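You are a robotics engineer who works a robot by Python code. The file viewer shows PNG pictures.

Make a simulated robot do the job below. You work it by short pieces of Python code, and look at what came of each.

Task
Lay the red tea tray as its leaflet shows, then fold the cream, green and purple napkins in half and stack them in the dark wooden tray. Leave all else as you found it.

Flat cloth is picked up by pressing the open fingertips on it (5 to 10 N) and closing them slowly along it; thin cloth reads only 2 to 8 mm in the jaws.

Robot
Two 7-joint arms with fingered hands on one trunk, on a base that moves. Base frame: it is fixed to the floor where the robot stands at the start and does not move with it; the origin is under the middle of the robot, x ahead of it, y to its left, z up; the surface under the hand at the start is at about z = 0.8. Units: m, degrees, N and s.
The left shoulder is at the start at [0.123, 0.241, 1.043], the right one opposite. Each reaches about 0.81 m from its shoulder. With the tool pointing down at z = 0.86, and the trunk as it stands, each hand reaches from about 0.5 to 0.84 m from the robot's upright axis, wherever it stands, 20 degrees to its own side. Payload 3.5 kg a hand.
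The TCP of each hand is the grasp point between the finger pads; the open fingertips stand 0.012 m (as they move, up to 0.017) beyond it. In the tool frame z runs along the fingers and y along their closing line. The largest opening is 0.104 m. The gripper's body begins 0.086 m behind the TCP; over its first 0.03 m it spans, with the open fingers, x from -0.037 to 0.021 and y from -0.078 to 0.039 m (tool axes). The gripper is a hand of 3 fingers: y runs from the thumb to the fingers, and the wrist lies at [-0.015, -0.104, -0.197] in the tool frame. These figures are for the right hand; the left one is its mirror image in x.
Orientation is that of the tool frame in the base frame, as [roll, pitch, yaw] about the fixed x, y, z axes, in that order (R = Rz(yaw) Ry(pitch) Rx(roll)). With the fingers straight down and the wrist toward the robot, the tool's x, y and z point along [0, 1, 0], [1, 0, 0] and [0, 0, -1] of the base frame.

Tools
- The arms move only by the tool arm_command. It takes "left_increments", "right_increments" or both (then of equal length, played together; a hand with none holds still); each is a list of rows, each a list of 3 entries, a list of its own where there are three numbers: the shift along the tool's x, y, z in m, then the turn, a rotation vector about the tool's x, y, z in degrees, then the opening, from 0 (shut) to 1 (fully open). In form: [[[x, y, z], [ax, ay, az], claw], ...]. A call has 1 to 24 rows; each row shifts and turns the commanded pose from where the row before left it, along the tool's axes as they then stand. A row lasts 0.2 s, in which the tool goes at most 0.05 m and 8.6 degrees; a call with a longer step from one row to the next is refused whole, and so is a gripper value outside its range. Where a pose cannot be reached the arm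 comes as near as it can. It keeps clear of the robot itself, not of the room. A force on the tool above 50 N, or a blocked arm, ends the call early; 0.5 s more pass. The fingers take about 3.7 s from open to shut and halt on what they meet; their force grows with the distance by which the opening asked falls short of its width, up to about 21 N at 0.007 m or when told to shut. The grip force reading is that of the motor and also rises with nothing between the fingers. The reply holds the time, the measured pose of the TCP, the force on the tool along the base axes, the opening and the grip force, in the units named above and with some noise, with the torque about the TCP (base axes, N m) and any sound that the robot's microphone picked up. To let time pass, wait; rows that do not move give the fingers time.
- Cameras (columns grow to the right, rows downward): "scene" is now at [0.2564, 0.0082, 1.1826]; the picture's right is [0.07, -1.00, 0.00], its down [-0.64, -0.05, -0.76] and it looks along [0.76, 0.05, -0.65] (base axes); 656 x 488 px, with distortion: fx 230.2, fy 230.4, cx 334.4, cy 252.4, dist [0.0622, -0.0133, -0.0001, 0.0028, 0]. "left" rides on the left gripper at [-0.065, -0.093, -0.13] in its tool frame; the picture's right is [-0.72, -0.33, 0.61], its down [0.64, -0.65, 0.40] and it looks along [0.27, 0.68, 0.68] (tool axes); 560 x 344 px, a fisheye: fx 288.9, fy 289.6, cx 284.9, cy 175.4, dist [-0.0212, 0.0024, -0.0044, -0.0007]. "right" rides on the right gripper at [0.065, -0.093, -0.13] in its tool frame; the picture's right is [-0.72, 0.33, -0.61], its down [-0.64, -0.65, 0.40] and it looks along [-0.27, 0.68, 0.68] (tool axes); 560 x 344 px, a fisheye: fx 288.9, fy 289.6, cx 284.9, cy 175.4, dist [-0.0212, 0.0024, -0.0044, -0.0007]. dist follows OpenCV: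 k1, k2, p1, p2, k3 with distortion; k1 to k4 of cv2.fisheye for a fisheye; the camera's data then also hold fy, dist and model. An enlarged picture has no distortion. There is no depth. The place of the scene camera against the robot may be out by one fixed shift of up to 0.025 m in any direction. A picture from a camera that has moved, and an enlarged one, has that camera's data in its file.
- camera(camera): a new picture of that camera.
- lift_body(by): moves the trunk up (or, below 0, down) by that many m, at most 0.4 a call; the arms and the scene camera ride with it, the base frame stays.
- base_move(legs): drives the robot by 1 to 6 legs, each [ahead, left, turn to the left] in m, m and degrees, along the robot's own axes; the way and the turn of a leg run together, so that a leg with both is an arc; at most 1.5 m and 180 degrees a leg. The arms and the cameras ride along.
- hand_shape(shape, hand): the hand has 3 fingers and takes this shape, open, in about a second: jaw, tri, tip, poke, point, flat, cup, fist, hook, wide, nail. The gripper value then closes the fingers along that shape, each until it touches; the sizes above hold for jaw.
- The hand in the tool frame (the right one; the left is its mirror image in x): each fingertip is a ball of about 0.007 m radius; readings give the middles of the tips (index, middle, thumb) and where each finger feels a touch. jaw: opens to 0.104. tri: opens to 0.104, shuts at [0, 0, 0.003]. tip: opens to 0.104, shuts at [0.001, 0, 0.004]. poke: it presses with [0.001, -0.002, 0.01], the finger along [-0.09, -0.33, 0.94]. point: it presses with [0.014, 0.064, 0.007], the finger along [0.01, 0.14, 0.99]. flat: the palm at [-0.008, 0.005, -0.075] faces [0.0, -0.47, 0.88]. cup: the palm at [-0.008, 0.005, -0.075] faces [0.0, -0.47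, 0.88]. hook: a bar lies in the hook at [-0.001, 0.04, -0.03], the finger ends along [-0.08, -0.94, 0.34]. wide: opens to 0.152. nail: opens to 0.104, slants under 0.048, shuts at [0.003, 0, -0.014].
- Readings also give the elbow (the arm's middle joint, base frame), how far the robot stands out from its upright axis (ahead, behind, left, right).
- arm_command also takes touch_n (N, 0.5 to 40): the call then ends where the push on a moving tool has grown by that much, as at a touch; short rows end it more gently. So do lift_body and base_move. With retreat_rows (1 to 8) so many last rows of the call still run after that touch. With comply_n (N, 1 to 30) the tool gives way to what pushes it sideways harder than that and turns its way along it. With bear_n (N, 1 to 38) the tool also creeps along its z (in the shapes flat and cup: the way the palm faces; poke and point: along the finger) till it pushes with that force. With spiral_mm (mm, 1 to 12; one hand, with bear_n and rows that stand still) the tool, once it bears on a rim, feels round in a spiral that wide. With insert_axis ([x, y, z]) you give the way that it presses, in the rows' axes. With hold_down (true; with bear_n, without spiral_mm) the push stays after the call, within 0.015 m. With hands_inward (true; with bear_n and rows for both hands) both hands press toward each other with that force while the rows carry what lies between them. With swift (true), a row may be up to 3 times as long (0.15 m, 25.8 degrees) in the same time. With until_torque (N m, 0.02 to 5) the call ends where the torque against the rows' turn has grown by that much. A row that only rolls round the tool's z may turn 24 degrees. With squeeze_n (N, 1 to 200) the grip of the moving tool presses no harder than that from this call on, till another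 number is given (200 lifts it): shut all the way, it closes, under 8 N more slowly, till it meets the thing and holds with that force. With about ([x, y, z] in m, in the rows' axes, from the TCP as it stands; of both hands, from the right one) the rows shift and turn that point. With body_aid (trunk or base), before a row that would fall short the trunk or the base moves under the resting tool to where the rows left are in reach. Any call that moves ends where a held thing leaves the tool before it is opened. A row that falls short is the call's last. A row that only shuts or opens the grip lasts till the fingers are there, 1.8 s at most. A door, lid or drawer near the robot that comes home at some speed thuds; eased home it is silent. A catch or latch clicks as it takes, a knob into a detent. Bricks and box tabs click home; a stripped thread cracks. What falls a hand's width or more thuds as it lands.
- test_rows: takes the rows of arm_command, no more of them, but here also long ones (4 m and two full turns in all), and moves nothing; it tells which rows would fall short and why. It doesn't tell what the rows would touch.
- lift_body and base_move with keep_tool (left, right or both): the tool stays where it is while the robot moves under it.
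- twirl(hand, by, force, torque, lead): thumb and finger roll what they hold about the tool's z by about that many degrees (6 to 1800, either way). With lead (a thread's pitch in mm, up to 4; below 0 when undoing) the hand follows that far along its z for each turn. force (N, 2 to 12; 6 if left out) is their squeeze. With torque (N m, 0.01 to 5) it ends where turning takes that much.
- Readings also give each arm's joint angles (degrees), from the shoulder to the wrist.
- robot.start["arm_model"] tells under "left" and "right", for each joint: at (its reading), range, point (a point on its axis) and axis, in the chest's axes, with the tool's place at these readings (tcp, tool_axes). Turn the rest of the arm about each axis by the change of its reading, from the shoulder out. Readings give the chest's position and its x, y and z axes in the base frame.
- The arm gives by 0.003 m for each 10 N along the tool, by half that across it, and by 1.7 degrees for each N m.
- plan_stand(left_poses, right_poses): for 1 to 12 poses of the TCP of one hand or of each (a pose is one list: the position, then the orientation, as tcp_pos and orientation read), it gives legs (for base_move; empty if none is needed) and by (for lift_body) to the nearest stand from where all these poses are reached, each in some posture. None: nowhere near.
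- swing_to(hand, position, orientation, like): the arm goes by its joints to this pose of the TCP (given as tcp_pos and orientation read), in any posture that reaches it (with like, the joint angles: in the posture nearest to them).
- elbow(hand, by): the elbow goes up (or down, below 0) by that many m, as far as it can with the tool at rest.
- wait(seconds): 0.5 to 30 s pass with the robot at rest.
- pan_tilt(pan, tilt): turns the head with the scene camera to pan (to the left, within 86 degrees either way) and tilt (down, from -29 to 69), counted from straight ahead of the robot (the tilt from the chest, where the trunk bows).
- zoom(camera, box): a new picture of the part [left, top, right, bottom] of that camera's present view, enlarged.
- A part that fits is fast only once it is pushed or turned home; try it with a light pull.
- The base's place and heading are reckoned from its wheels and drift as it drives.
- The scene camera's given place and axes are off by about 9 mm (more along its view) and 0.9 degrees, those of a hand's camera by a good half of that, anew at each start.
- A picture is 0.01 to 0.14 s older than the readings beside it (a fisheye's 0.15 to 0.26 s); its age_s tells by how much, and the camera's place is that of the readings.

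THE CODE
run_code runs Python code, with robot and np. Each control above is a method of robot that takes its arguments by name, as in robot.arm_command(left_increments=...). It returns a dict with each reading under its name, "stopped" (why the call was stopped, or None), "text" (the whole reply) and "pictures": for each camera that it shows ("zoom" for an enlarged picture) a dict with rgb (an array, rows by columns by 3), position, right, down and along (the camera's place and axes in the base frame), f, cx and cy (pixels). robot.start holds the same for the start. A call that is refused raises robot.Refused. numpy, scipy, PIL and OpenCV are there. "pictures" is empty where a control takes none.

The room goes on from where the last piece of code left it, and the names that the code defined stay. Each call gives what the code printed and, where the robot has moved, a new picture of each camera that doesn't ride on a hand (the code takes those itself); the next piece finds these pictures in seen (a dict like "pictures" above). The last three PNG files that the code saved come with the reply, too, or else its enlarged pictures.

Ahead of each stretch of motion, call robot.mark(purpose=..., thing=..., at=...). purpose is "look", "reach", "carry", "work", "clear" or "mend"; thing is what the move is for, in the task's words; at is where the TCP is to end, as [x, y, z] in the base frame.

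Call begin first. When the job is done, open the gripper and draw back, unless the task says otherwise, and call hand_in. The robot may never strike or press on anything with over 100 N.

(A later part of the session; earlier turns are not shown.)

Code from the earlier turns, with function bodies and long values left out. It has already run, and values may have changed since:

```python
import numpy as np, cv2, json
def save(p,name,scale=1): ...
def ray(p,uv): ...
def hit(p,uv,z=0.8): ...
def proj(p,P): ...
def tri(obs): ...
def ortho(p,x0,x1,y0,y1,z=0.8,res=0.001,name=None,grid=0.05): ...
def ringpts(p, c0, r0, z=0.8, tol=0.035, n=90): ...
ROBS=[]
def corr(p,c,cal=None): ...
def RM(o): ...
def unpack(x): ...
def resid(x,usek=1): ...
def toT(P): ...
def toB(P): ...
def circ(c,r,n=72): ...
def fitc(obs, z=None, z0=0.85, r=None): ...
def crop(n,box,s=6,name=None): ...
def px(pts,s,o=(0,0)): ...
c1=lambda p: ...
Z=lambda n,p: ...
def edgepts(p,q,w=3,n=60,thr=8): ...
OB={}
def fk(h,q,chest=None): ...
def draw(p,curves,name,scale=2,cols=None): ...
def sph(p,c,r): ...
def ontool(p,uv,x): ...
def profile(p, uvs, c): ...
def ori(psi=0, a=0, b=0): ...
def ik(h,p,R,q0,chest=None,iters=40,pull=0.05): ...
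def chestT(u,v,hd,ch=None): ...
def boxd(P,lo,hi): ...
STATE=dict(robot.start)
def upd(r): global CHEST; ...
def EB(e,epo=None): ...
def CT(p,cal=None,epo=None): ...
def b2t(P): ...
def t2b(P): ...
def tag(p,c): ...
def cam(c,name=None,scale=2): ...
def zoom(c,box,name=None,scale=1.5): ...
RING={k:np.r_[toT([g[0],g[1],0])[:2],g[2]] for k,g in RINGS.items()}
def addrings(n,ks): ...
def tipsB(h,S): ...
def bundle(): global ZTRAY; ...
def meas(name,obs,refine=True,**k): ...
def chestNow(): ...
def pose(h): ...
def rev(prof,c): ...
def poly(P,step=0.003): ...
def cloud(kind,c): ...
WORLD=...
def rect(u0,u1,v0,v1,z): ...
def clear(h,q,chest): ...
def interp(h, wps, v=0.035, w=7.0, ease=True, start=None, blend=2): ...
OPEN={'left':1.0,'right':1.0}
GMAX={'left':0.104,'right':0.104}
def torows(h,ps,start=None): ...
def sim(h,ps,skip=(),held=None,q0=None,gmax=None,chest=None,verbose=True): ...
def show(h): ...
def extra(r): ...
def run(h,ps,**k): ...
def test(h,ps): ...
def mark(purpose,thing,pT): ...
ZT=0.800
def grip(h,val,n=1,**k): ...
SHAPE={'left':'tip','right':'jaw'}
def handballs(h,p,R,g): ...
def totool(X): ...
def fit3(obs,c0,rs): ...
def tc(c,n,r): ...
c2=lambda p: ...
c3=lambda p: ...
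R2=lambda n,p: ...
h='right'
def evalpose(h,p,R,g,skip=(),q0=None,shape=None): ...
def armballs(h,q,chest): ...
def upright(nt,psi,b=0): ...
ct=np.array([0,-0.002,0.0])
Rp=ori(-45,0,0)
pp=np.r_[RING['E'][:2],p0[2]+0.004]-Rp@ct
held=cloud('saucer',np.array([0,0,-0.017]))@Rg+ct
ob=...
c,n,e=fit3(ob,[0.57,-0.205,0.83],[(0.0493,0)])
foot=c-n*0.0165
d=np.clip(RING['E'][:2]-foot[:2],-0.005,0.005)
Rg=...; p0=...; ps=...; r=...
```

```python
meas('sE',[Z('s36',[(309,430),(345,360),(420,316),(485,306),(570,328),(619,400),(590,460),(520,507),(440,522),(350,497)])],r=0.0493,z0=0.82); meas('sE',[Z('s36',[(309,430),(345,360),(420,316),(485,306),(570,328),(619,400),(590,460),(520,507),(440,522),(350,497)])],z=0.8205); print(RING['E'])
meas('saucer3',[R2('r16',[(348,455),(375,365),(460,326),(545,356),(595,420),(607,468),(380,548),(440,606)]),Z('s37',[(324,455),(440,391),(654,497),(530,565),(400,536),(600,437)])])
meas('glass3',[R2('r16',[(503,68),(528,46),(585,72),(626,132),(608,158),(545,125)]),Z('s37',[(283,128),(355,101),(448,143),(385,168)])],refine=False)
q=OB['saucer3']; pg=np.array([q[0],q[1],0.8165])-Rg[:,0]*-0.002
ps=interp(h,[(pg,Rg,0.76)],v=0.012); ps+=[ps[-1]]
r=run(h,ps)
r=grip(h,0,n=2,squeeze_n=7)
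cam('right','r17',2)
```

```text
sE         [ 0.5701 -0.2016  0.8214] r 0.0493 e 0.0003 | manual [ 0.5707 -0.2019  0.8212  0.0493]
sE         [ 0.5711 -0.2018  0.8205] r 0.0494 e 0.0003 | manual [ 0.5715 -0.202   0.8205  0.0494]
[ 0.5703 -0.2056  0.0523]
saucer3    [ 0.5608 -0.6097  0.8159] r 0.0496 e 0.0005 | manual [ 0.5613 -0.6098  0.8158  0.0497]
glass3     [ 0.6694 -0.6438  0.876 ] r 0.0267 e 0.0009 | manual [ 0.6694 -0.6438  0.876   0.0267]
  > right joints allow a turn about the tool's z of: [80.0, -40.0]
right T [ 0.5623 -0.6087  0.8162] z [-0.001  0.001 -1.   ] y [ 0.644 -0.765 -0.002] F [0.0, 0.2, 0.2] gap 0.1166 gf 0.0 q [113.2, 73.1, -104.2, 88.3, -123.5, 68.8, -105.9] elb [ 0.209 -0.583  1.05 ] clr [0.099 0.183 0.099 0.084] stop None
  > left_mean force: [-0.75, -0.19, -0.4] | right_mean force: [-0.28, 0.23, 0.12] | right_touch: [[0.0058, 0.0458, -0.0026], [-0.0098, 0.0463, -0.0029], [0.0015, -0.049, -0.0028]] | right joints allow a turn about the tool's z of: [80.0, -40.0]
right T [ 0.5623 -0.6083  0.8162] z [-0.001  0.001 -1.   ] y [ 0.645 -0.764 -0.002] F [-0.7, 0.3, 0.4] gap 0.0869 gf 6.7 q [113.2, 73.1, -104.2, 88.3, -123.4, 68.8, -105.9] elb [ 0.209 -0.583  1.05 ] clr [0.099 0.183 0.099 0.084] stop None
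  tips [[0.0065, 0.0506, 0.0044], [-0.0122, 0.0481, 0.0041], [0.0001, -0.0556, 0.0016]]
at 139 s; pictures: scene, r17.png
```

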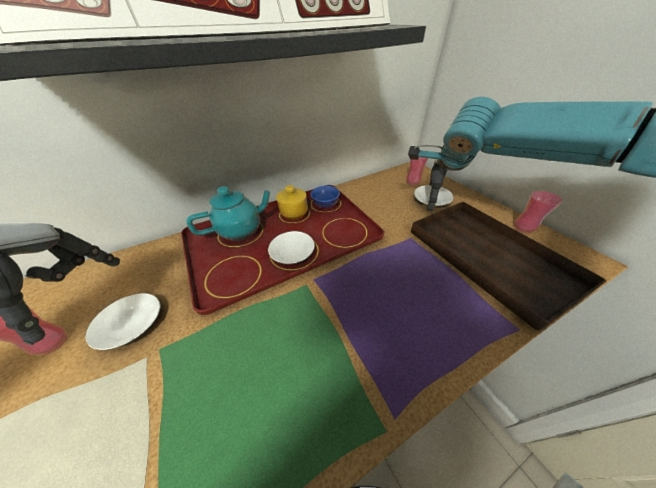

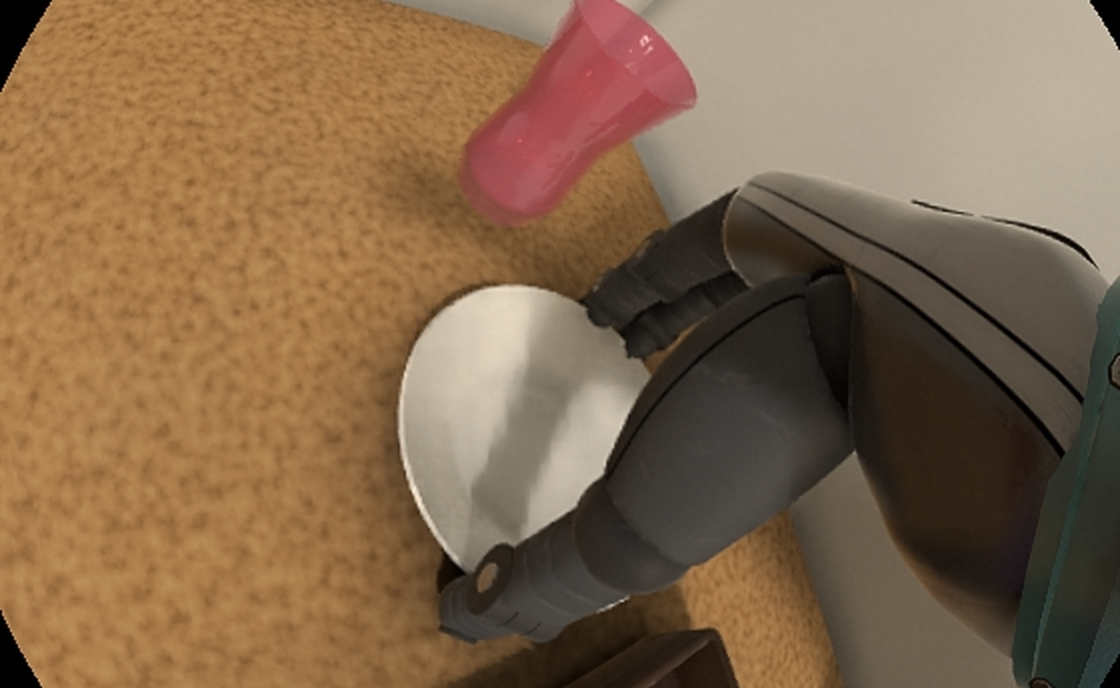

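```python
WORLD['saucer2']=('saucer',[0.571,-0.2018,0.804]); WORLD['glass3']=('glass',[0.668,-0.642,ZT])
p0,R0h=pose(h); ct=np.array([-0.002,-0.001,0.0]); Rp=ori(-41,0,0)
pp=np.r_[RING['F'][:2],p0[2]+0.004]-Rp@ct
ps=interp(h,[(p0+[0.002,0.002,0.03],Rg,0,0.012),(pp+[0,-0.05,0.028],Rp,0),(pp+[0,0,0.012],Rp,0,0.018)],v=0.035,blend=3); ps+=[ps[-1]]
sim(h,ps,skip=('saucer3',),held=held)
mark('carry','saucer',pp)
r=run(h,ps); print(STATE['right_fingertips'])
cam('right','r18',2); zoom('scene',[280,175,400,275],'s38')
```

```text
right 15 rows; ikerr 0.0000 q_end [ 112   47 -100  108 -124   91  -77] qmin [ 112   47 -103   88 -125   69 -107] qmax [ 115   73  -99  108 -123   91  -77] 
   {'table': (0.0096, 0), 'held-redrim': (0.0144, 9), 'held-woodrim': (0.0172, 0), 'redrim': (0.0214, 9), 'held-saucer2': (0.0352, 14)}
  > right_touch: [[0.0066, 0.0464, -0.0022], [-0.0098, 0.0459, -0.0042], [0.0011, -0.0493, -0.0008]] | right joints allow a turn about the tool's z of: [130.0, -70.0]
right T [ 0.5722 -0.3353  0.8303] z [-0.001 -0.001 -1.   ] y [ 0.753 -0.658  0.   ] F [-0.1, 0.0, -0.4] gap 0.0887 gf 7.0 q [114.2, 46.8, -102.7, 107.4, -123.3, 90.0, -76.2] elb [ 0.321 -0.502  1.067] clr [0.076 0.171 0.2   0.098] stop None
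[[0.0061, 0.0519, 0.005], [-0.011, 0.0464, 0.0036], [0.0001, -0.0556, 0.0016]]
at 142 s; pictures: scene, r18.png, s38.png
```

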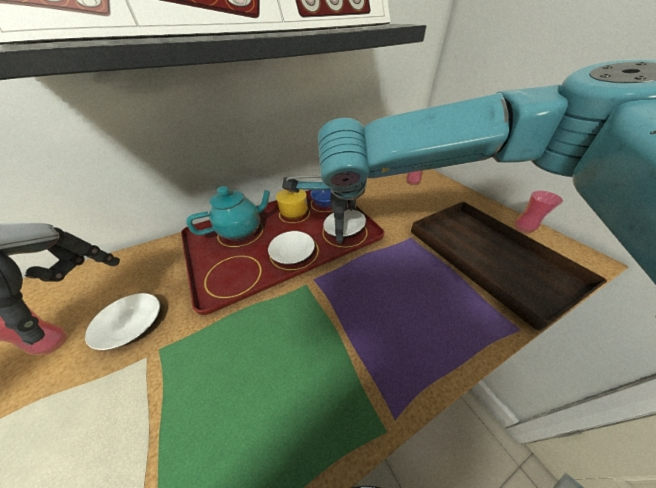

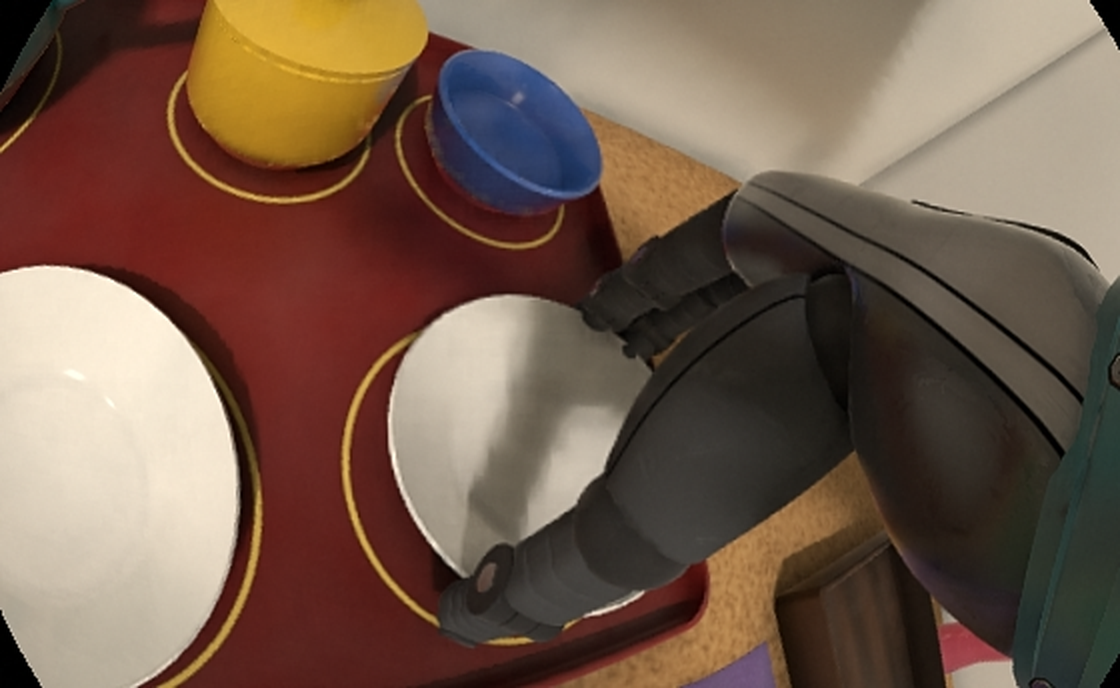

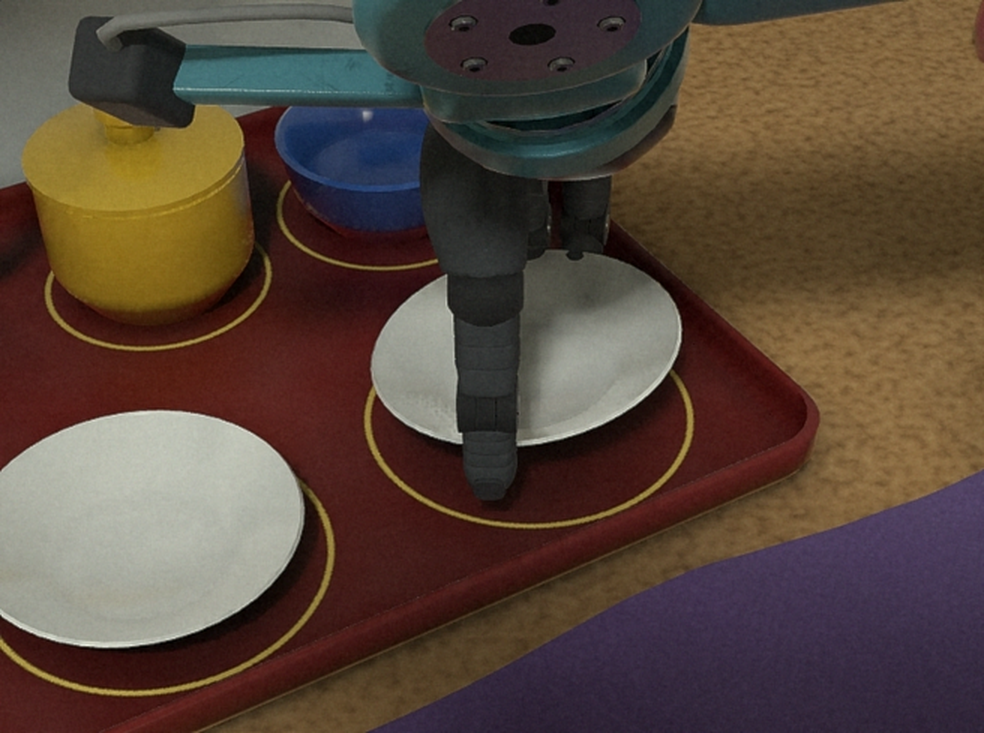

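```python
ob=[(*R2('r18',[(388,425),(410,345),(465,301),(510,294),(565,305),(405,500),(445,560),(600,612),(640,594)]),0),(*Z('s38',[(371,368),(395,310),(445,277),(610,258),(660,282),(682,330),(655,390),(590,430),(530,445),(420,430)]),0)]
c,n,e=fit3(ob,[0.57,-0.335,0.83],[(0.0493,0)]); print(c,n,np.degrees(np.arccos(n[2])),e,RING['F'])
p0,R0h=pose(h); d=np.clip(RING['F'][:2]-c[:2],-0.005,0.005); print(d)
r=run(h,interp(h,[(p0+np.r_[d,-0.003],None,0),(p0+np.r_[d,-0.015],None,0)],v=0.003,blend=1),touch_n=3); print(pose(h)[0]-p0)
if r['stopped']:
    park=np.array([0.645,-0.625,0.915]); mark('clear','saucer',park)
    r=grip(h,0.755)
    if 'right_touch' not in r['text']:
        WORLD['saucer3']=('saucer',[*RING['F'][:2],0.804])
        p0,R0h=pose(h)
        ps=interp(h,[(p0+[0,0,0.032],None,0.755,0.016),(np.array([0.57,-0.55,0.915]),ori(-35,0,0),0.7),(park,ori(-35,0,0),0.7,0.03)],v=0.045,blend=2)
        sim(h,ps); r=run(h,ps)
```

```text
[ 0.5722 -0.3363  0.8304] [0.0832 0.1118 0.9902] 8.008883522607666 0.00027976589048806026 [ 0.5697 -0.3359  0.0522]
[-0.0025  0.0004]
  > right_touch: [[0.0065, 0.0451, -0.003], [-0.0084, 0.0466, -0.0037], [0.0023, -0.0491, -0.0023]] | right joints allow a turn about the tool's z of: [270.0, -70.0] | stopped in row 6 (right hand): the force on the tool changed by as much as was asked; the commanded pose now lies on the row's line, as far along as the tool got
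right T [ 0.5702 -0.3346  0.8203] z [-0.001  0.001 -1.   ] y [ 0.753 -0.658 -0.002] F [-0.3, 0.1, 0.5] gap 0.088 gf 7.1 q [113.0, 46.8, -103.1, 107.7, -124.4, 89.3, -75.3] elb [ 0.321 -0.503  1.062] clr [0.084 0.172 0.2   0.088] stop stopped in row 6 (right hand): the force on the tool changed by as much as was asked; the commanded pose now lies on the row's line, as far along as the tool got
[-0.002   0.0007 -0.01  ]
  > left_mean force: [-0.52, -0.2, -0.33] | right_mean force: [-0.07, 0.08, 0.02] | right joints allow a turn about the tool's z of: [270.0, -70.0]
right T [ 0.5703 -0.3347  0.8202] z [-0.001  0.001 -1.   ] y [ 0.753 -0.658 -0.002] F [0.2, 0.4, -0.5] gap 0.1148 gf 0.0 q [113.0, 46.8, -103.1, 107.7, -124.5, 89.4, -75.2] elb [ 0.321 -0.503  1.062] clr [0.084 0.172 0.2   0.088] stop None
  tips [[0.0063, 0.0638, -0.0004], [-0.011, 0.065, 0.0009], [-0.0004, -0.0658, -0.0013]]
right 12 rows; ikerr 0.0000 q_end [ 119   58  -96   57 -108   66 -143] qmin [ 114   47 -103   57 -124   66 -143] qmax [ 123   71  -96  108 -108   91  -76] 
   {'saucer3': (0.0096, 0), 'redrim': (0.014, 0), 'table': (0.0207, 0), 'glass3': (0.0263, 10), 'bbowl': (0.0334, 0), 'shelf': (0.034, 9)}
  > right joints allow a turn about the tool's z of: [50.0, -20.0]
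right T [ 0.6444 -0.625   0.9166] z [ 0.004 -0.007 -1.   ] y [ 0.818 -0.576  0.007] F [-0.5, -0.3, -0.1] gap 0.1049 gf 0.0 q [119.1, 58.5, -96.9, 57.8, -108.7, 66.1, -142.2] elb [ 0.274 -0.544  1.079] clr [0.049 0.098 0.086 0.185] stop None
at 149 s; pictures: scene
```

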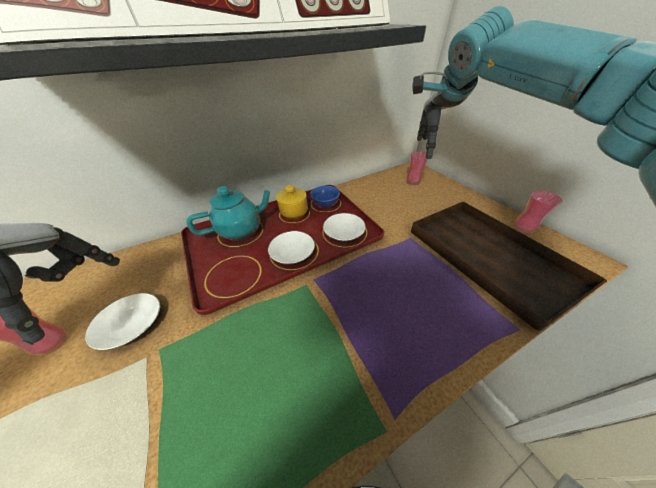

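```python
h='left'; mark('reach','saucer',[0.554,0.096,0.8165])
r=upd(robot.hand_shape(shape='wide',hand=h)); SHAPE[h]='wide'; OPEN[h]=1; GMAX[h]=0.152
Rg=ori(-40,0,0)
ps=interp(h,[(np.array([0.554,0.097,0.852]),Rg,0.79)],v=0.014); ps+=[ps[-1]]*2; sim(h,ps)
r=run(h,ps); print(STATE['left_fingertips'])
cam('left','l17',2); zoom('scene',[0,250,190,390],'s39'); zoom('scene',[290,185,400,265],'s40')
```

```text
left 7 rows; ikerr 0.0000 q_end [ 92  49 -70 107  73 -66  18] qmin [ 92  48 -70 107  73 -72  18] qmax [ 97  49 -68 109  74 -66  24] 
   {'saucer1': (0.0337, 6)}
  > left_mean force: [-0.52, 0.14, -0.26] | right_mean force: [-0.5, -0.02, -0.04] | left joints allow a turn about the tool's z of: [160.0, -170.0]
left T [0.5537 0.0967 0.8521] z [-0.004 -0.002 -1.   ] y [ 0.767 -0.642 -0.002] F [-0.7, 0.4, 0.0] gap 0.1223 gf 0.1 q [91.4, 48.4, -69.1, 107.4, 72.6, -66.4, 17.6] elb [0.308 0.387 0.996] clr [0.103 0.185 0.811 0.12 ] stop None
[[-0.0062, 0.067, -0.0018], [0.0108, 0.0678, -0.001], [0.0005, -0.0682, -0.0023]]
at 152 s; pictures: scene, l17.png, s39.png, s40.png
```

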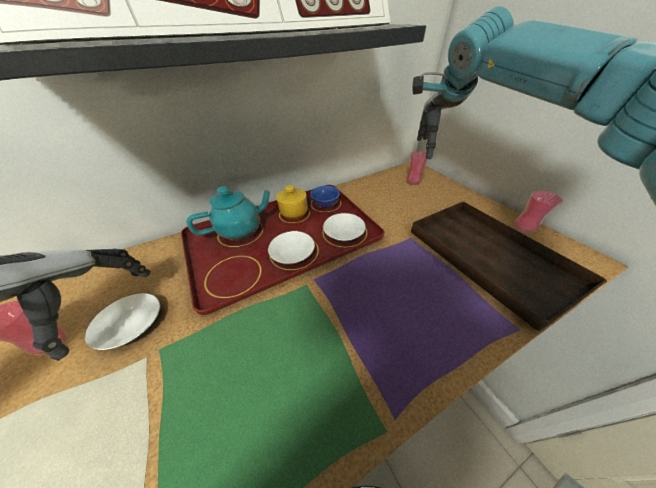

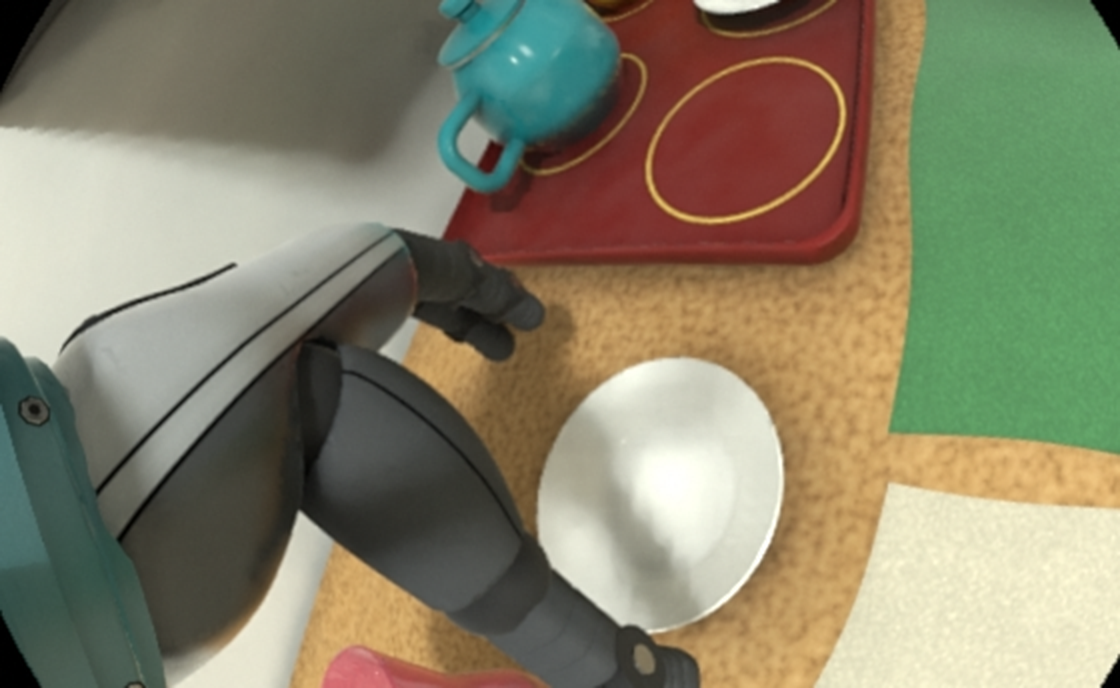

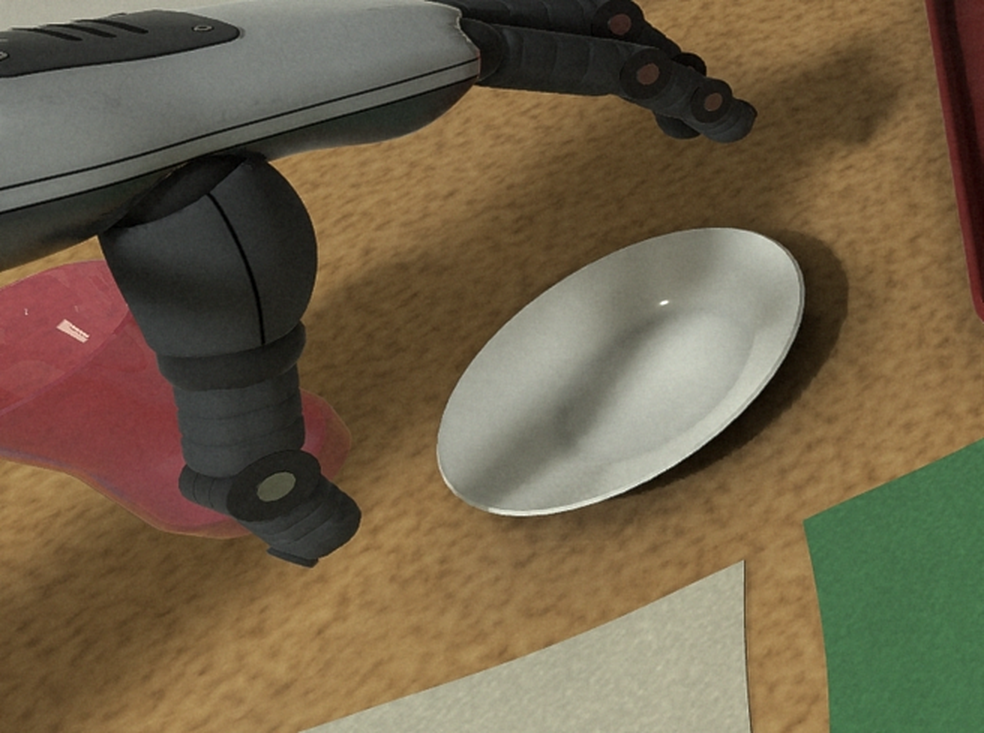

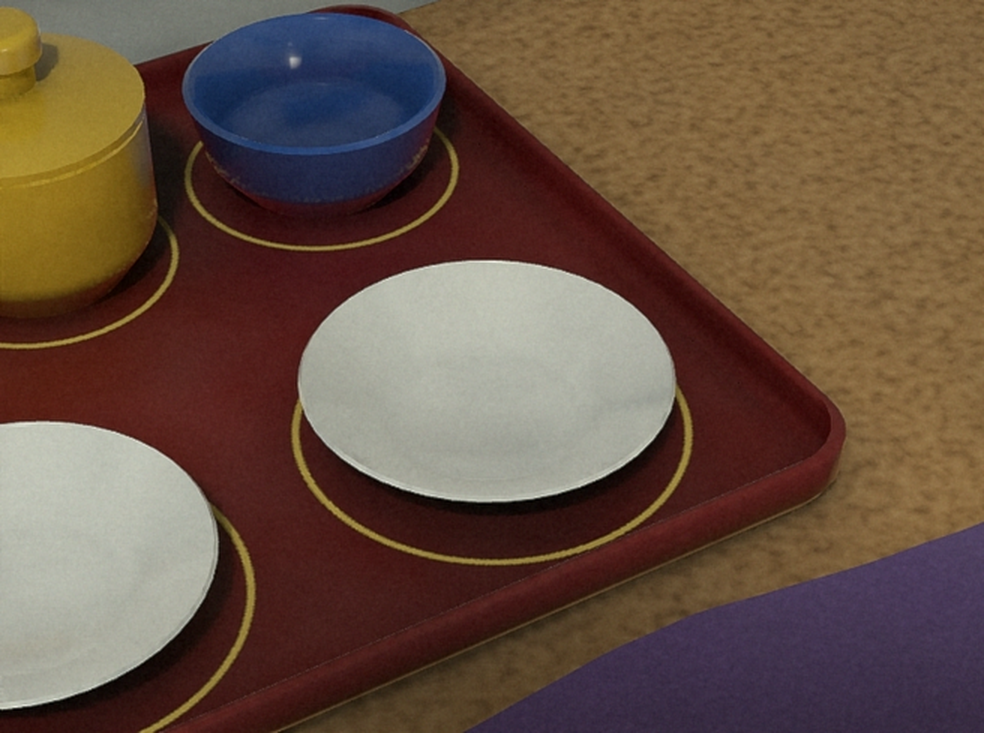

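```python
meas('sF',[Z('s40',[(298,383),(340,302),(490,260),(620,298),(678,385),(630,465),(490,502),(350,463)])],z=0.8205); print(RING['F'])
ob=[R2('l17',[(538,505),(570,415),(640,364),(685,357),(750,385),(784,470),(755,565),(690,622),(655,633)]),Z('s39',[(437,450),(480,350),(590,262),(715,227),(785,247),(804,295),(750,400),(640,484),(520,516),(460,500)])]
meas('saucer1',ob); print([fitc([o],z=0.8165)[0] for o in ob]); n0=len(ROBS); addrings('l17','D'); del ROBS[n0:]
q=fitc(ob[:1],z=0.8165)[0]; q=(q+OB['saucer1'])/2
pg=np.array([q[0],q[1],0.8165]); WORLD['saucer1']=('saucer',[q[0],q[1],ZT])
ps=interp(h,[(pg,Rg,0.76)],v=0.012); ps+=[ps[-1]]; sim(h,ps)
r=run(h,ps)
r=grip(h,0,n=2,squeeze_n=7)
cam('left','l18',2)
```

```text
sF         [ 0.5705 -0.3351  0.8205] r 0.0494 e 0.0003 | manual [ 0.5704 -0.3352  0.8205  0.0496]
[ 0.5697 -0.3359  0.0522]
saucer1    [0.5534 0.0952 0.8198] r 0.0488 e 0.0004 | manual [0.5531 0.0949 0.8204 0.0486]
[array([0.5555, 0.0939, 0.8165, 0.049 ]), array([0.557 , 0.0974, 0.8165, 0.0496])]
l17 D 90 [-0.6012 -0.3327 -0.2564] 0.0001
left 5 rows; ikerr 0.0000 q_end [ 88  48 -71 107  69 -62  18] qmin [ 88  48 -71 107  69 -66  18] qmax [ 91  48 -69 107  72 -62  18] 
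   {'saucer1': (0.0072, 4), 'table': (0.0095, 4)}
  > left joints allow a turn about the tool's z of: [160.0, -180.0]
left T [0.5546 0.0948 0.8167] z [ 0.007  0.001 -1.   ] y [ 0.768 -0.641  0.005] F [-0.1, 0.1, -0.4] gap 0.114 gf 0.1 q [87.3, 48.3, -70.6, 107.4, 67.9, -62.5, 18.0] elb [0.305 0.386 0.979] clr [0.121 0.185 0.809 0.085] stop None
  > left_mean force: [-0.36, 0.21, -0.2] | left_touch: [[-0.0045, 0.0482, -0.0009], [0.0099, 0.0445, -0.001], [0.0, -0.0488, -0.0011]] | right_mean force: [-0.52, -0.03, -0.01] | left joints allow a turn about the tool's z of: [160.0, -180.0]
left T [0.5545 0.0951 0.8169] z [ 0.006  0.002 -1.   ] y [ 0.768 -0.641  0.003] F [-0.6, 0.4, -0.2] gap 0.0895 gf 6.8 q [87.3, 48.3, -70.6, 107.4, 68.0, -62.7, 18.0] elb [0.305 0.386 0.979] clr [0.121 0.185 0.809 0.085] stop None
  tips [[-0.006, 0.0538, 0.0038], [0.0111, 0.048, 0.0045], [-0.0004, -0.0549, 0.0031]]
at 155 s; pictures: scene, l18.png
```

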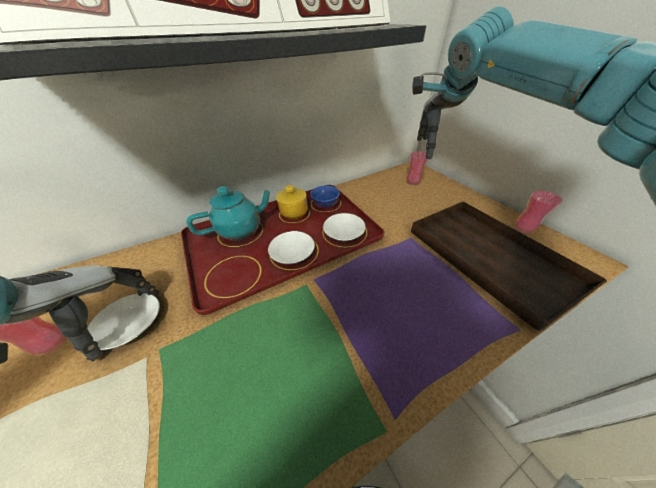

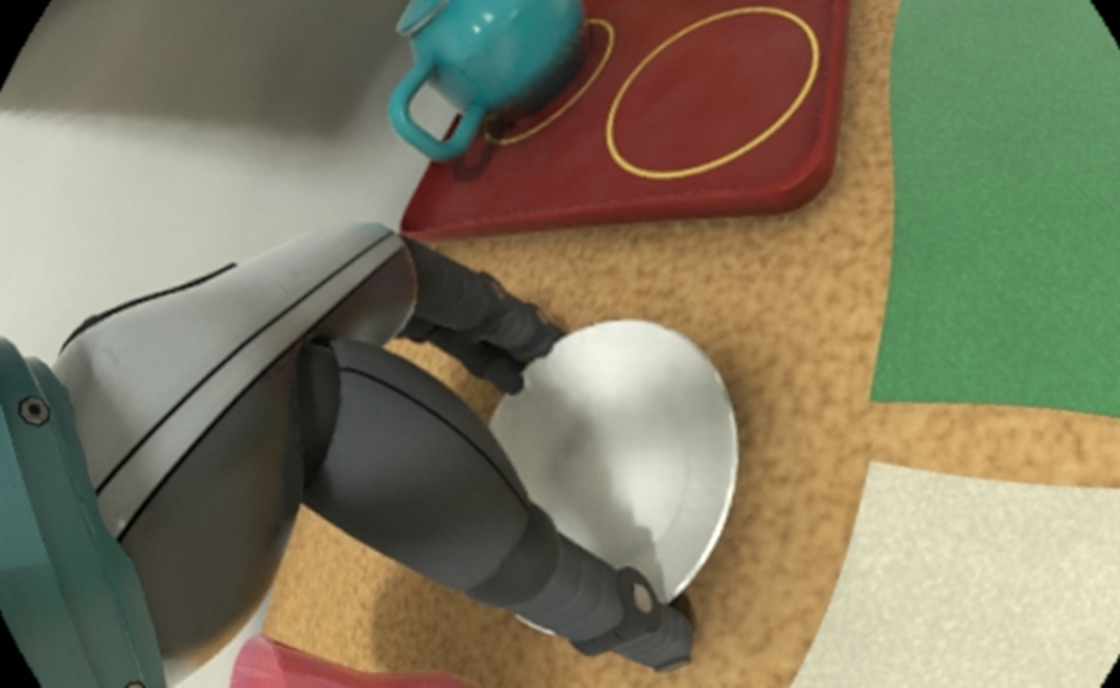

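```python
WORLD['saucer3']=('saucer',[0.5705,-0.3351,0.804])
p0,R0h=pose(h); Rp=ori(-48,0,0); pp=np.r_[RING['D'][:2],p0[2]+0.004]
ps=interp(h,[(p0+[0,0,0.03],Rg,0,0.012),(pp+[0,0.04,0.027],Rp,0),(pp+[0,0,0.012],Rp,0,0.018)],v=0.035,blend=3); ps+=[ps[-1]]
sim(h,ps,skip=('saucer1',),held=held)
mark('carry','saucer',pp)
r=run(h,ps); print(STATE['left_fingertips'])
cam('left','l19',2); zoom('scene',[165,205,305,320],'s41')
```

```text
left 12 rows; ikerr 0.0000 q_end [ 94  20 -75  90  65 -66  21] qmin [ 88  20 -75  90  65 -67  18] qmax [ 94  48 -70 107  71 -63  21] 
   {'table': (0.0102, 0), 'held-redrim': (0.0148, 6), 'redrim': (0.0226, 6), 'held-saucer2': (0.0321, 11), 'held-glass1': (0.0364, 0), 'held-pot': (0.0385, 10)}
  > left_touch: [[-0.005, 0.048, -0.0008], [0.0107, 0.0451, -0.0006], [0.0012, -0.0496, -0.001]] | left joints allow a turn about the tool's z of: [70.0, -130.0]
left T [ 0.5712 -0.0752  0.8324] z [ 0.001 -0.001 -1.   ] y [ 0.667 -0.745  0.002] F [-1.5, 0.5, -1.7] gap 0.0893 gf 6.5 q [94.0, 19.9, -75.2, 90.2, 65.3, -65.3, 21.1] elb [0.381 0.256 0.986] clr [0.057 0.17  0.637 0.1  ] stop None
[[-0.006, 0.0538, 0.0038], [0.0111, 0.048, 0.0045], [-0.0004, -0.0549, 0.0031]]
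at 157 s; pictures: scene, l19.png, s41.png
```

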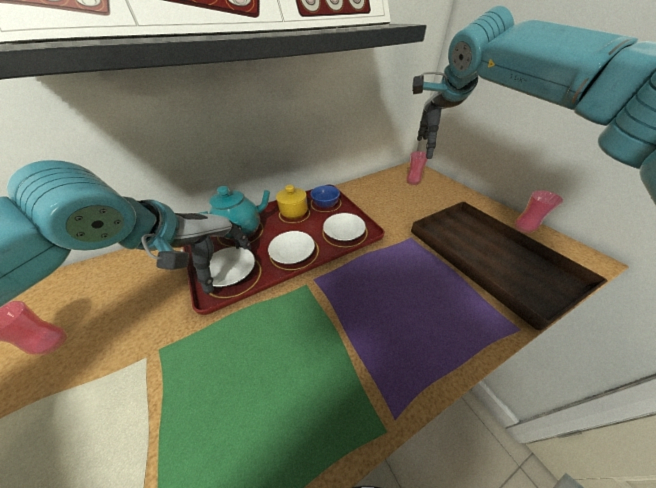

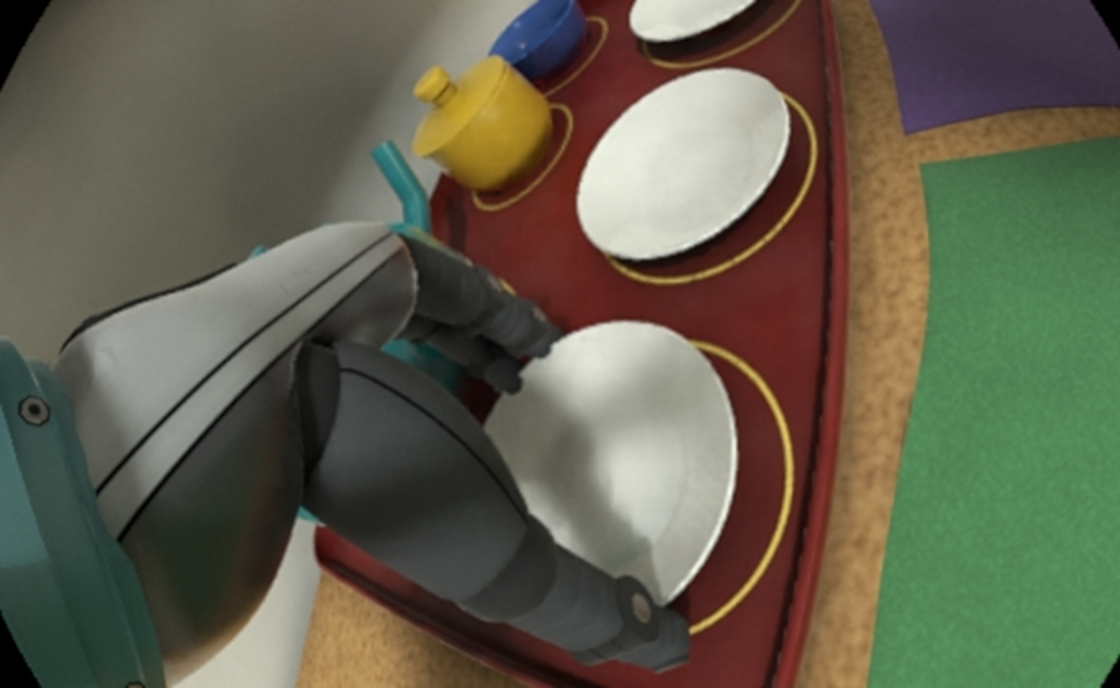

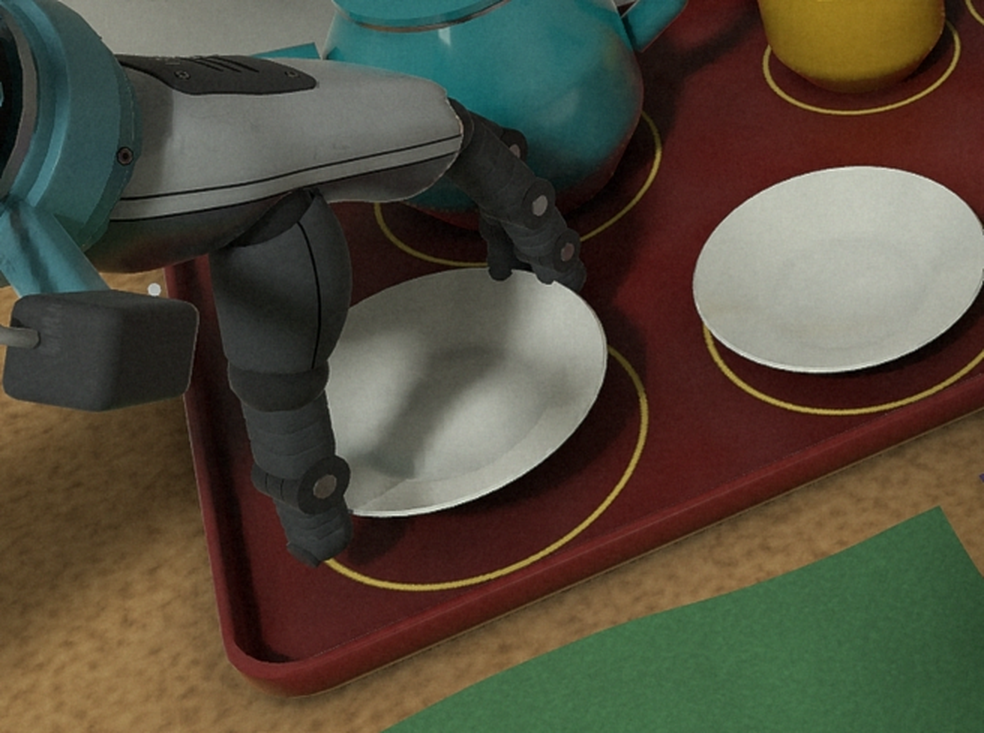

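```python
ob=[(*R2('l19',[(485,425),(560,340),(630,321),(690,343),(725,385),(738,455),(715,545),(670,602)]),0),(*Z('s41',[(350,307),(420,277),(470,267),(590,305),(607,355),(580,425),(500,490),(400,517),(355,513)]),0)]
c,n,e=fit3(ob,[0.57,-0.075,0.83],[(0.0493,0)]); print(c,n,np.degrees(np.arccos(n[2])),e,RING['D'])
p0,R0h=pose(h); d=np.clip(RING['D'][:2]-c[:2],-0.004,0.004); print(d)
r=run(h,interp(h,[(p0+np.r_[d,-0.003],None,0),(p0+np.r_[d,-0.016],None,0)],v=0.003,blend=1),touch_n=3); print(pose(h)[0]-p0)
if r['stopped']:
    pre=np.array([0.578,0.197,0.912]); mark('clear','saucer',pre)
    r=grip(h,0.755)
    if 'left_touch' not in r['text']:
        WORLD['saucer1']=('saucer',[*RING['D'][:2],0.804])
        p0,R0h=pose(h); Rg=ori(-5,0,0)
        ps=interp(h,[(p0+[0,0,0.03],None,0.755,0.016),(np.array([0.55,0.10,0.915]),ori(-15,0,0),0.6),(pre,Rg,0.5,0.03)],v=0.04,blend=2); ps+=[ps[-1]]*2
        sim(h,ps); mark('reach','glass',[0.58,0.199,0.866]); r=run(h,ps); print(STATE['left_fingertips'])
        cam('left','l20',2); zoom('scene',[165,205,305,320],'s42')
```

```text
[ 0.5724 -0.0745  0.8329] [-0.0185 -0.0134  0.9997] 1.3095111472887602 0.0004204530921847493 [ 0.5708 -0.075   0.0522]
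[-0.0016 -0.0005]
  > left_touch: [[-0.0049, 0.0472, -0.0026], [0.0104, 0.0454, -0.0017], [0.0006, -0.0491, -0.0009]] | left joints allow a turn about the tool's z of: [80.0, -130.0] | stopped in row 6 (left hand): the force on the tool changed by as much as was asked; the commanded pose now lies on the row's line, as far along as the tool got
left T [ 0.569  -0.0757  0.8206] z [-0.    -0.002 -1.   ] y [ 0.667 -0.745  0.002] F [-0.5, -0.1, -0.7] gap 0.0891 gf 7.3 q [92.7, 20.1, -75.7, 90.5, 64.0, -64.4, 21.4] elb [0.379 0.257 0.979] clr [0.068 0.171 0.637 0.089] stop stopped in row 6 (left hand): the force on the tool changed by as much as was asked; the commanded pose now lies on the row's line, as far along as the tool got
[-0.0022 -0.0005 -0.0118]
  > left_mean force: [-0.49, -0.17, -0.73] | right_mean force: [-0.45, -0.06, 0.14] | left joints allow a turn about the tool's z of: [80.0, -130.0]
left T [ 0.5691 -0.0757  0.8206] z [-0.    -0.002 -1.   ] y [ 0.667 -0.745  0.002] F [-0.5, -0.3, -0.8] gap 0.1115 gf 0.1 q [92.7, 20.1, -75.7, 90.5, 63.9, -64.4, 21.4] elb [0.379 0.257 0.979] clr [0.068 0.171 0.637 0.089] stop None
  tips [[-0.0061, 0.0627, 0.0012], [0.0109, 0.0637, 0.0014], [-0.001, -0.0649, -0.001]]
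left 13 rows; ikerr 0.0000 q_end [100  55 -69 108  65 -80  45] qmin [ 93  20 -75  91  63 -82  21] qmax [101  55 -69 112  66 -65  49] 
   {'saucer1': (0.0099, 0), 'redrim': (0.0181, 0), 'pot': (0.0204, 0), 'table': (0.0212, 0), 'glass1': (0.0262, 9), 'saucer2': (0.0273, 0)}
  > left_mean force: [-0.08, 0.19, -0.83] | right_mean force: [-0.48, 0.01, 0.12] | left joints allow a turn about the tool's z of: [120.0, -150.0]
left T [0.5784 0.1976 0.9124] z [-0.003  0.    -1.   ] y [ 0.996 -0.088 -0.003] F [0.0, 0.0, -0.8] gap 0.0763 gf 0.1 q [98.8, 55.0, -66.8, 107.3, 64.6, -80.9, 44.3] elb [0.288 0.411 1.027] clr [0.111 0.157 0.87  0.172] stop None
[[-0.0059, 0.0451, 0.0051], [0.0106, 0.0462, 0.0044], [-0.0009, -0.045, 0.0025]]
at 164 s; pictures: scene, l20.png, s42.png
```

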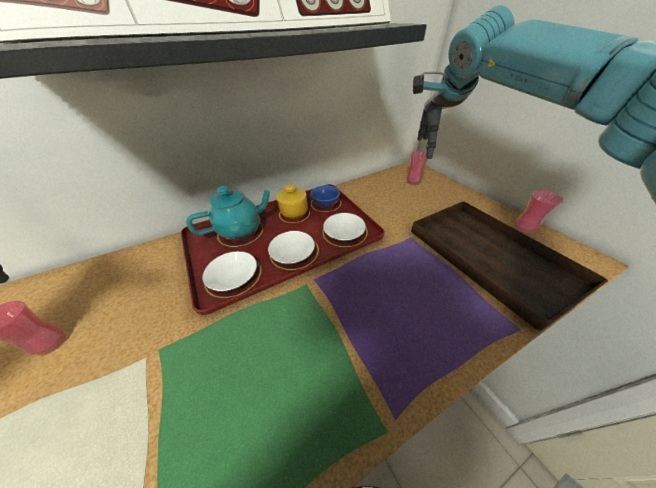

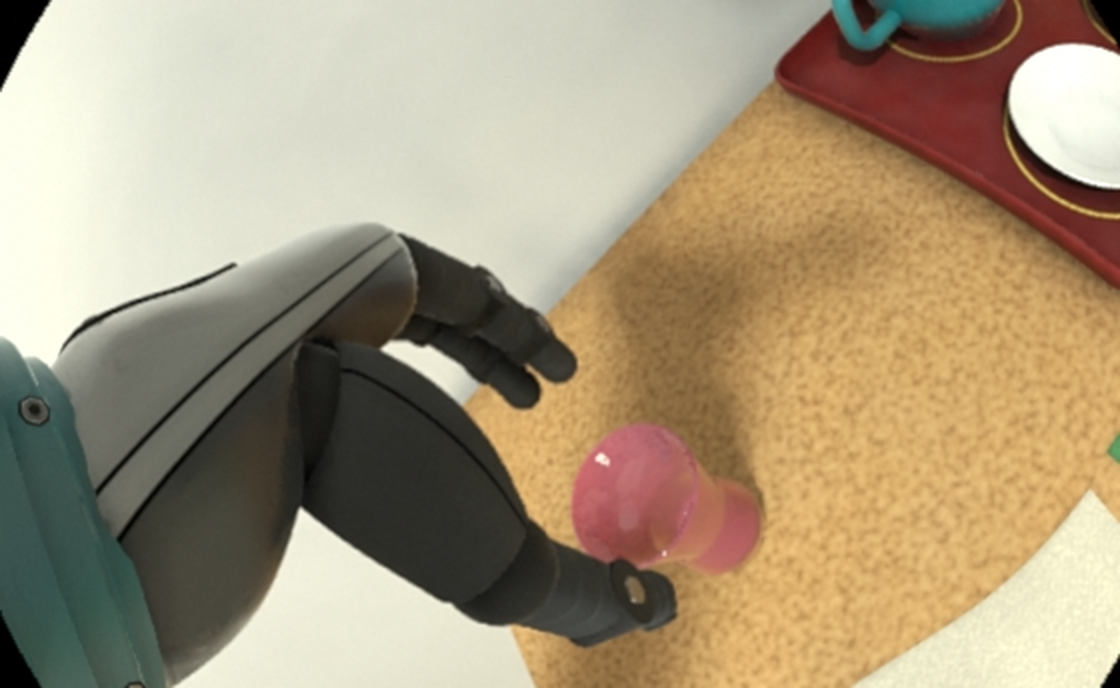

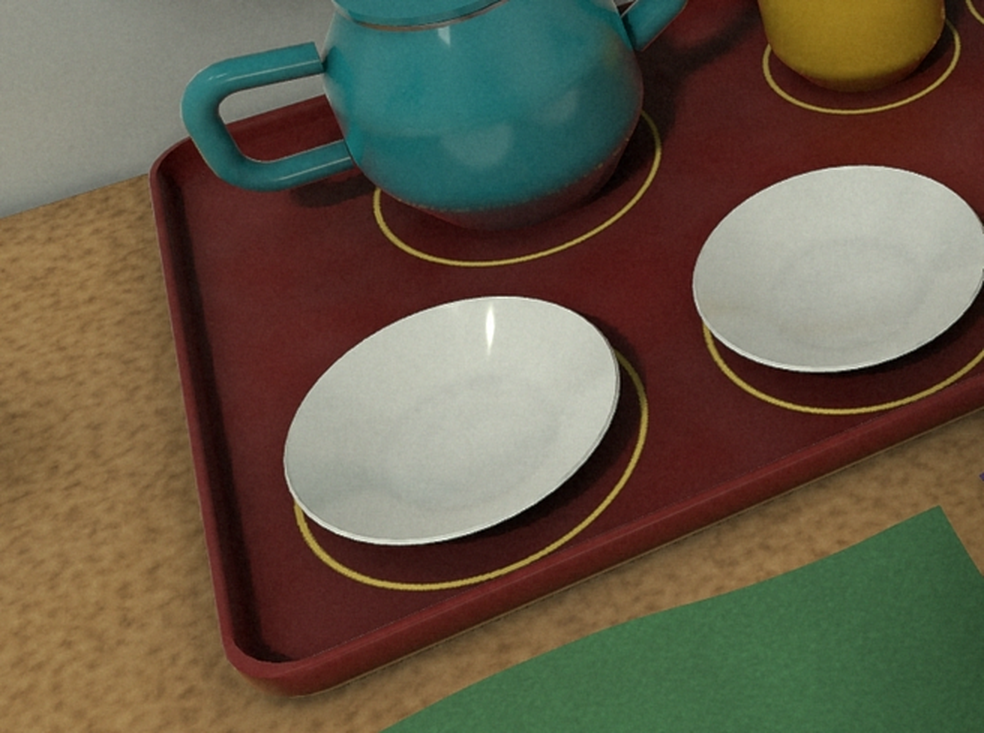

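```python
meas('sD',[Z('s42',[(284,460),(320,378),(410,312),(500,296),(580,318),(620,385),(580,465),(480,531),(390,545),(310,518)])],z=0.8205); print(RING['D'])
og=[R2('l20',[(572,505),(590,452),(643,424),(685,446),(700,490),(680,545),(590,555)]),Z('s14',[(578,310),(620,252),(730,213),(790,230),(807,265),(760,318),(650,349),(595,338)])]
meas('glass1',og,refine=False); print([fitc([o],z=0.879)[0] for o in og])
q=(OB['glass1']+fitc(og[:1],r=0.026,z0=0.879)[0])/2; print(q)
pg=np.array([q[0],q[1],0.864])+Rg[:,0]*-0.0015; WORLD['glass1']=('glass',[q[0],q[1],ZT]); GC=q.copy()
ps=interp(h,[(pg,Rg,0.49)],v=0.016); ps+=[ps[-1]]; sim(h,ps)
r=run(h,ps)
r=grip(h,0,n=2,squeeze_n=6)
cam('left','l21',2)
```

```text
sD         [ 0.5711 -0.0741  0.8205] r 0.0495 e 0.0003 | manual [ 0.5712 -0.0741  0.8205  0.0495]
[ 0.5708 -0.075   0.0522]
glass1     [0.5819 0.2005 0.8804] r 0.0257 e 0.0006 | manual [0.5819 0.2005 0.8804 0.0257]
[array([0.5821, 0.2015, 0.879 , 0.0258]), array([0.584 , 0.2014, 0.879 , 0.026 ])]
[0.5823 0.2012 0.8792 0.0259]
left 6 rows; ikerr 0.0000 q_end [ 94  56 -70 108  60 -75  46] qmin [ 94  55 -70 107  60 -80  45] qmax [ 98  56 -67 108  64 -75  46] 
   {'glass1': (0.0071, 5)}
  > left joints allow a turn about the tool's z of: [130.0, -160.0]
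left T [0.5823 0.1988 0.8635] z [-0.003  0.002 -1.   ] y [ 0.996 -0.088 -0.003] F [-0.9, 0.6, -0.9] gap 0.0757 gf 0.0 q [92.9, 55.7, -68.5, 107.7, 59.6, -75.4, 45.6] elb [0.283 0.413 1.007] clr [0.135 0.153 0.871 0.132] stop None
  > left_mean force: [-0.99, 0.57, -0.68] | left_touch: [[-0.0056, 0.0186, 0.0036], [0.0084, 0.0181, 0.0029], [-0.0011, -0.0245, 0.0015]] | right_mean force: [-0.47, 0.08, 0.12] | left joints allow a turn about the tool's z of: [130.0, -160.0]
left T [0.5821 0.1987 0.8634] z [-0.003  0.    -1.   ] y [ 0.996 -0.09  -0.003] F [-1.0, 0.8, -0.5] gap 0.0361 gf 4.3 q [92.9, 55.7, -68.6, 107.7, 59.6, -75.4, 45.6] elb [0.283 0.413 1.007] clr [0.136 0.153 0.871 0.132] stop None
  tips [[-0.006, 0.0234, 0.0045], [0.0105, 0.0226, 0.0039], [0.0002, -0.0295, 0.0028]]
at 167 s; pictures: scene, l21.png
```

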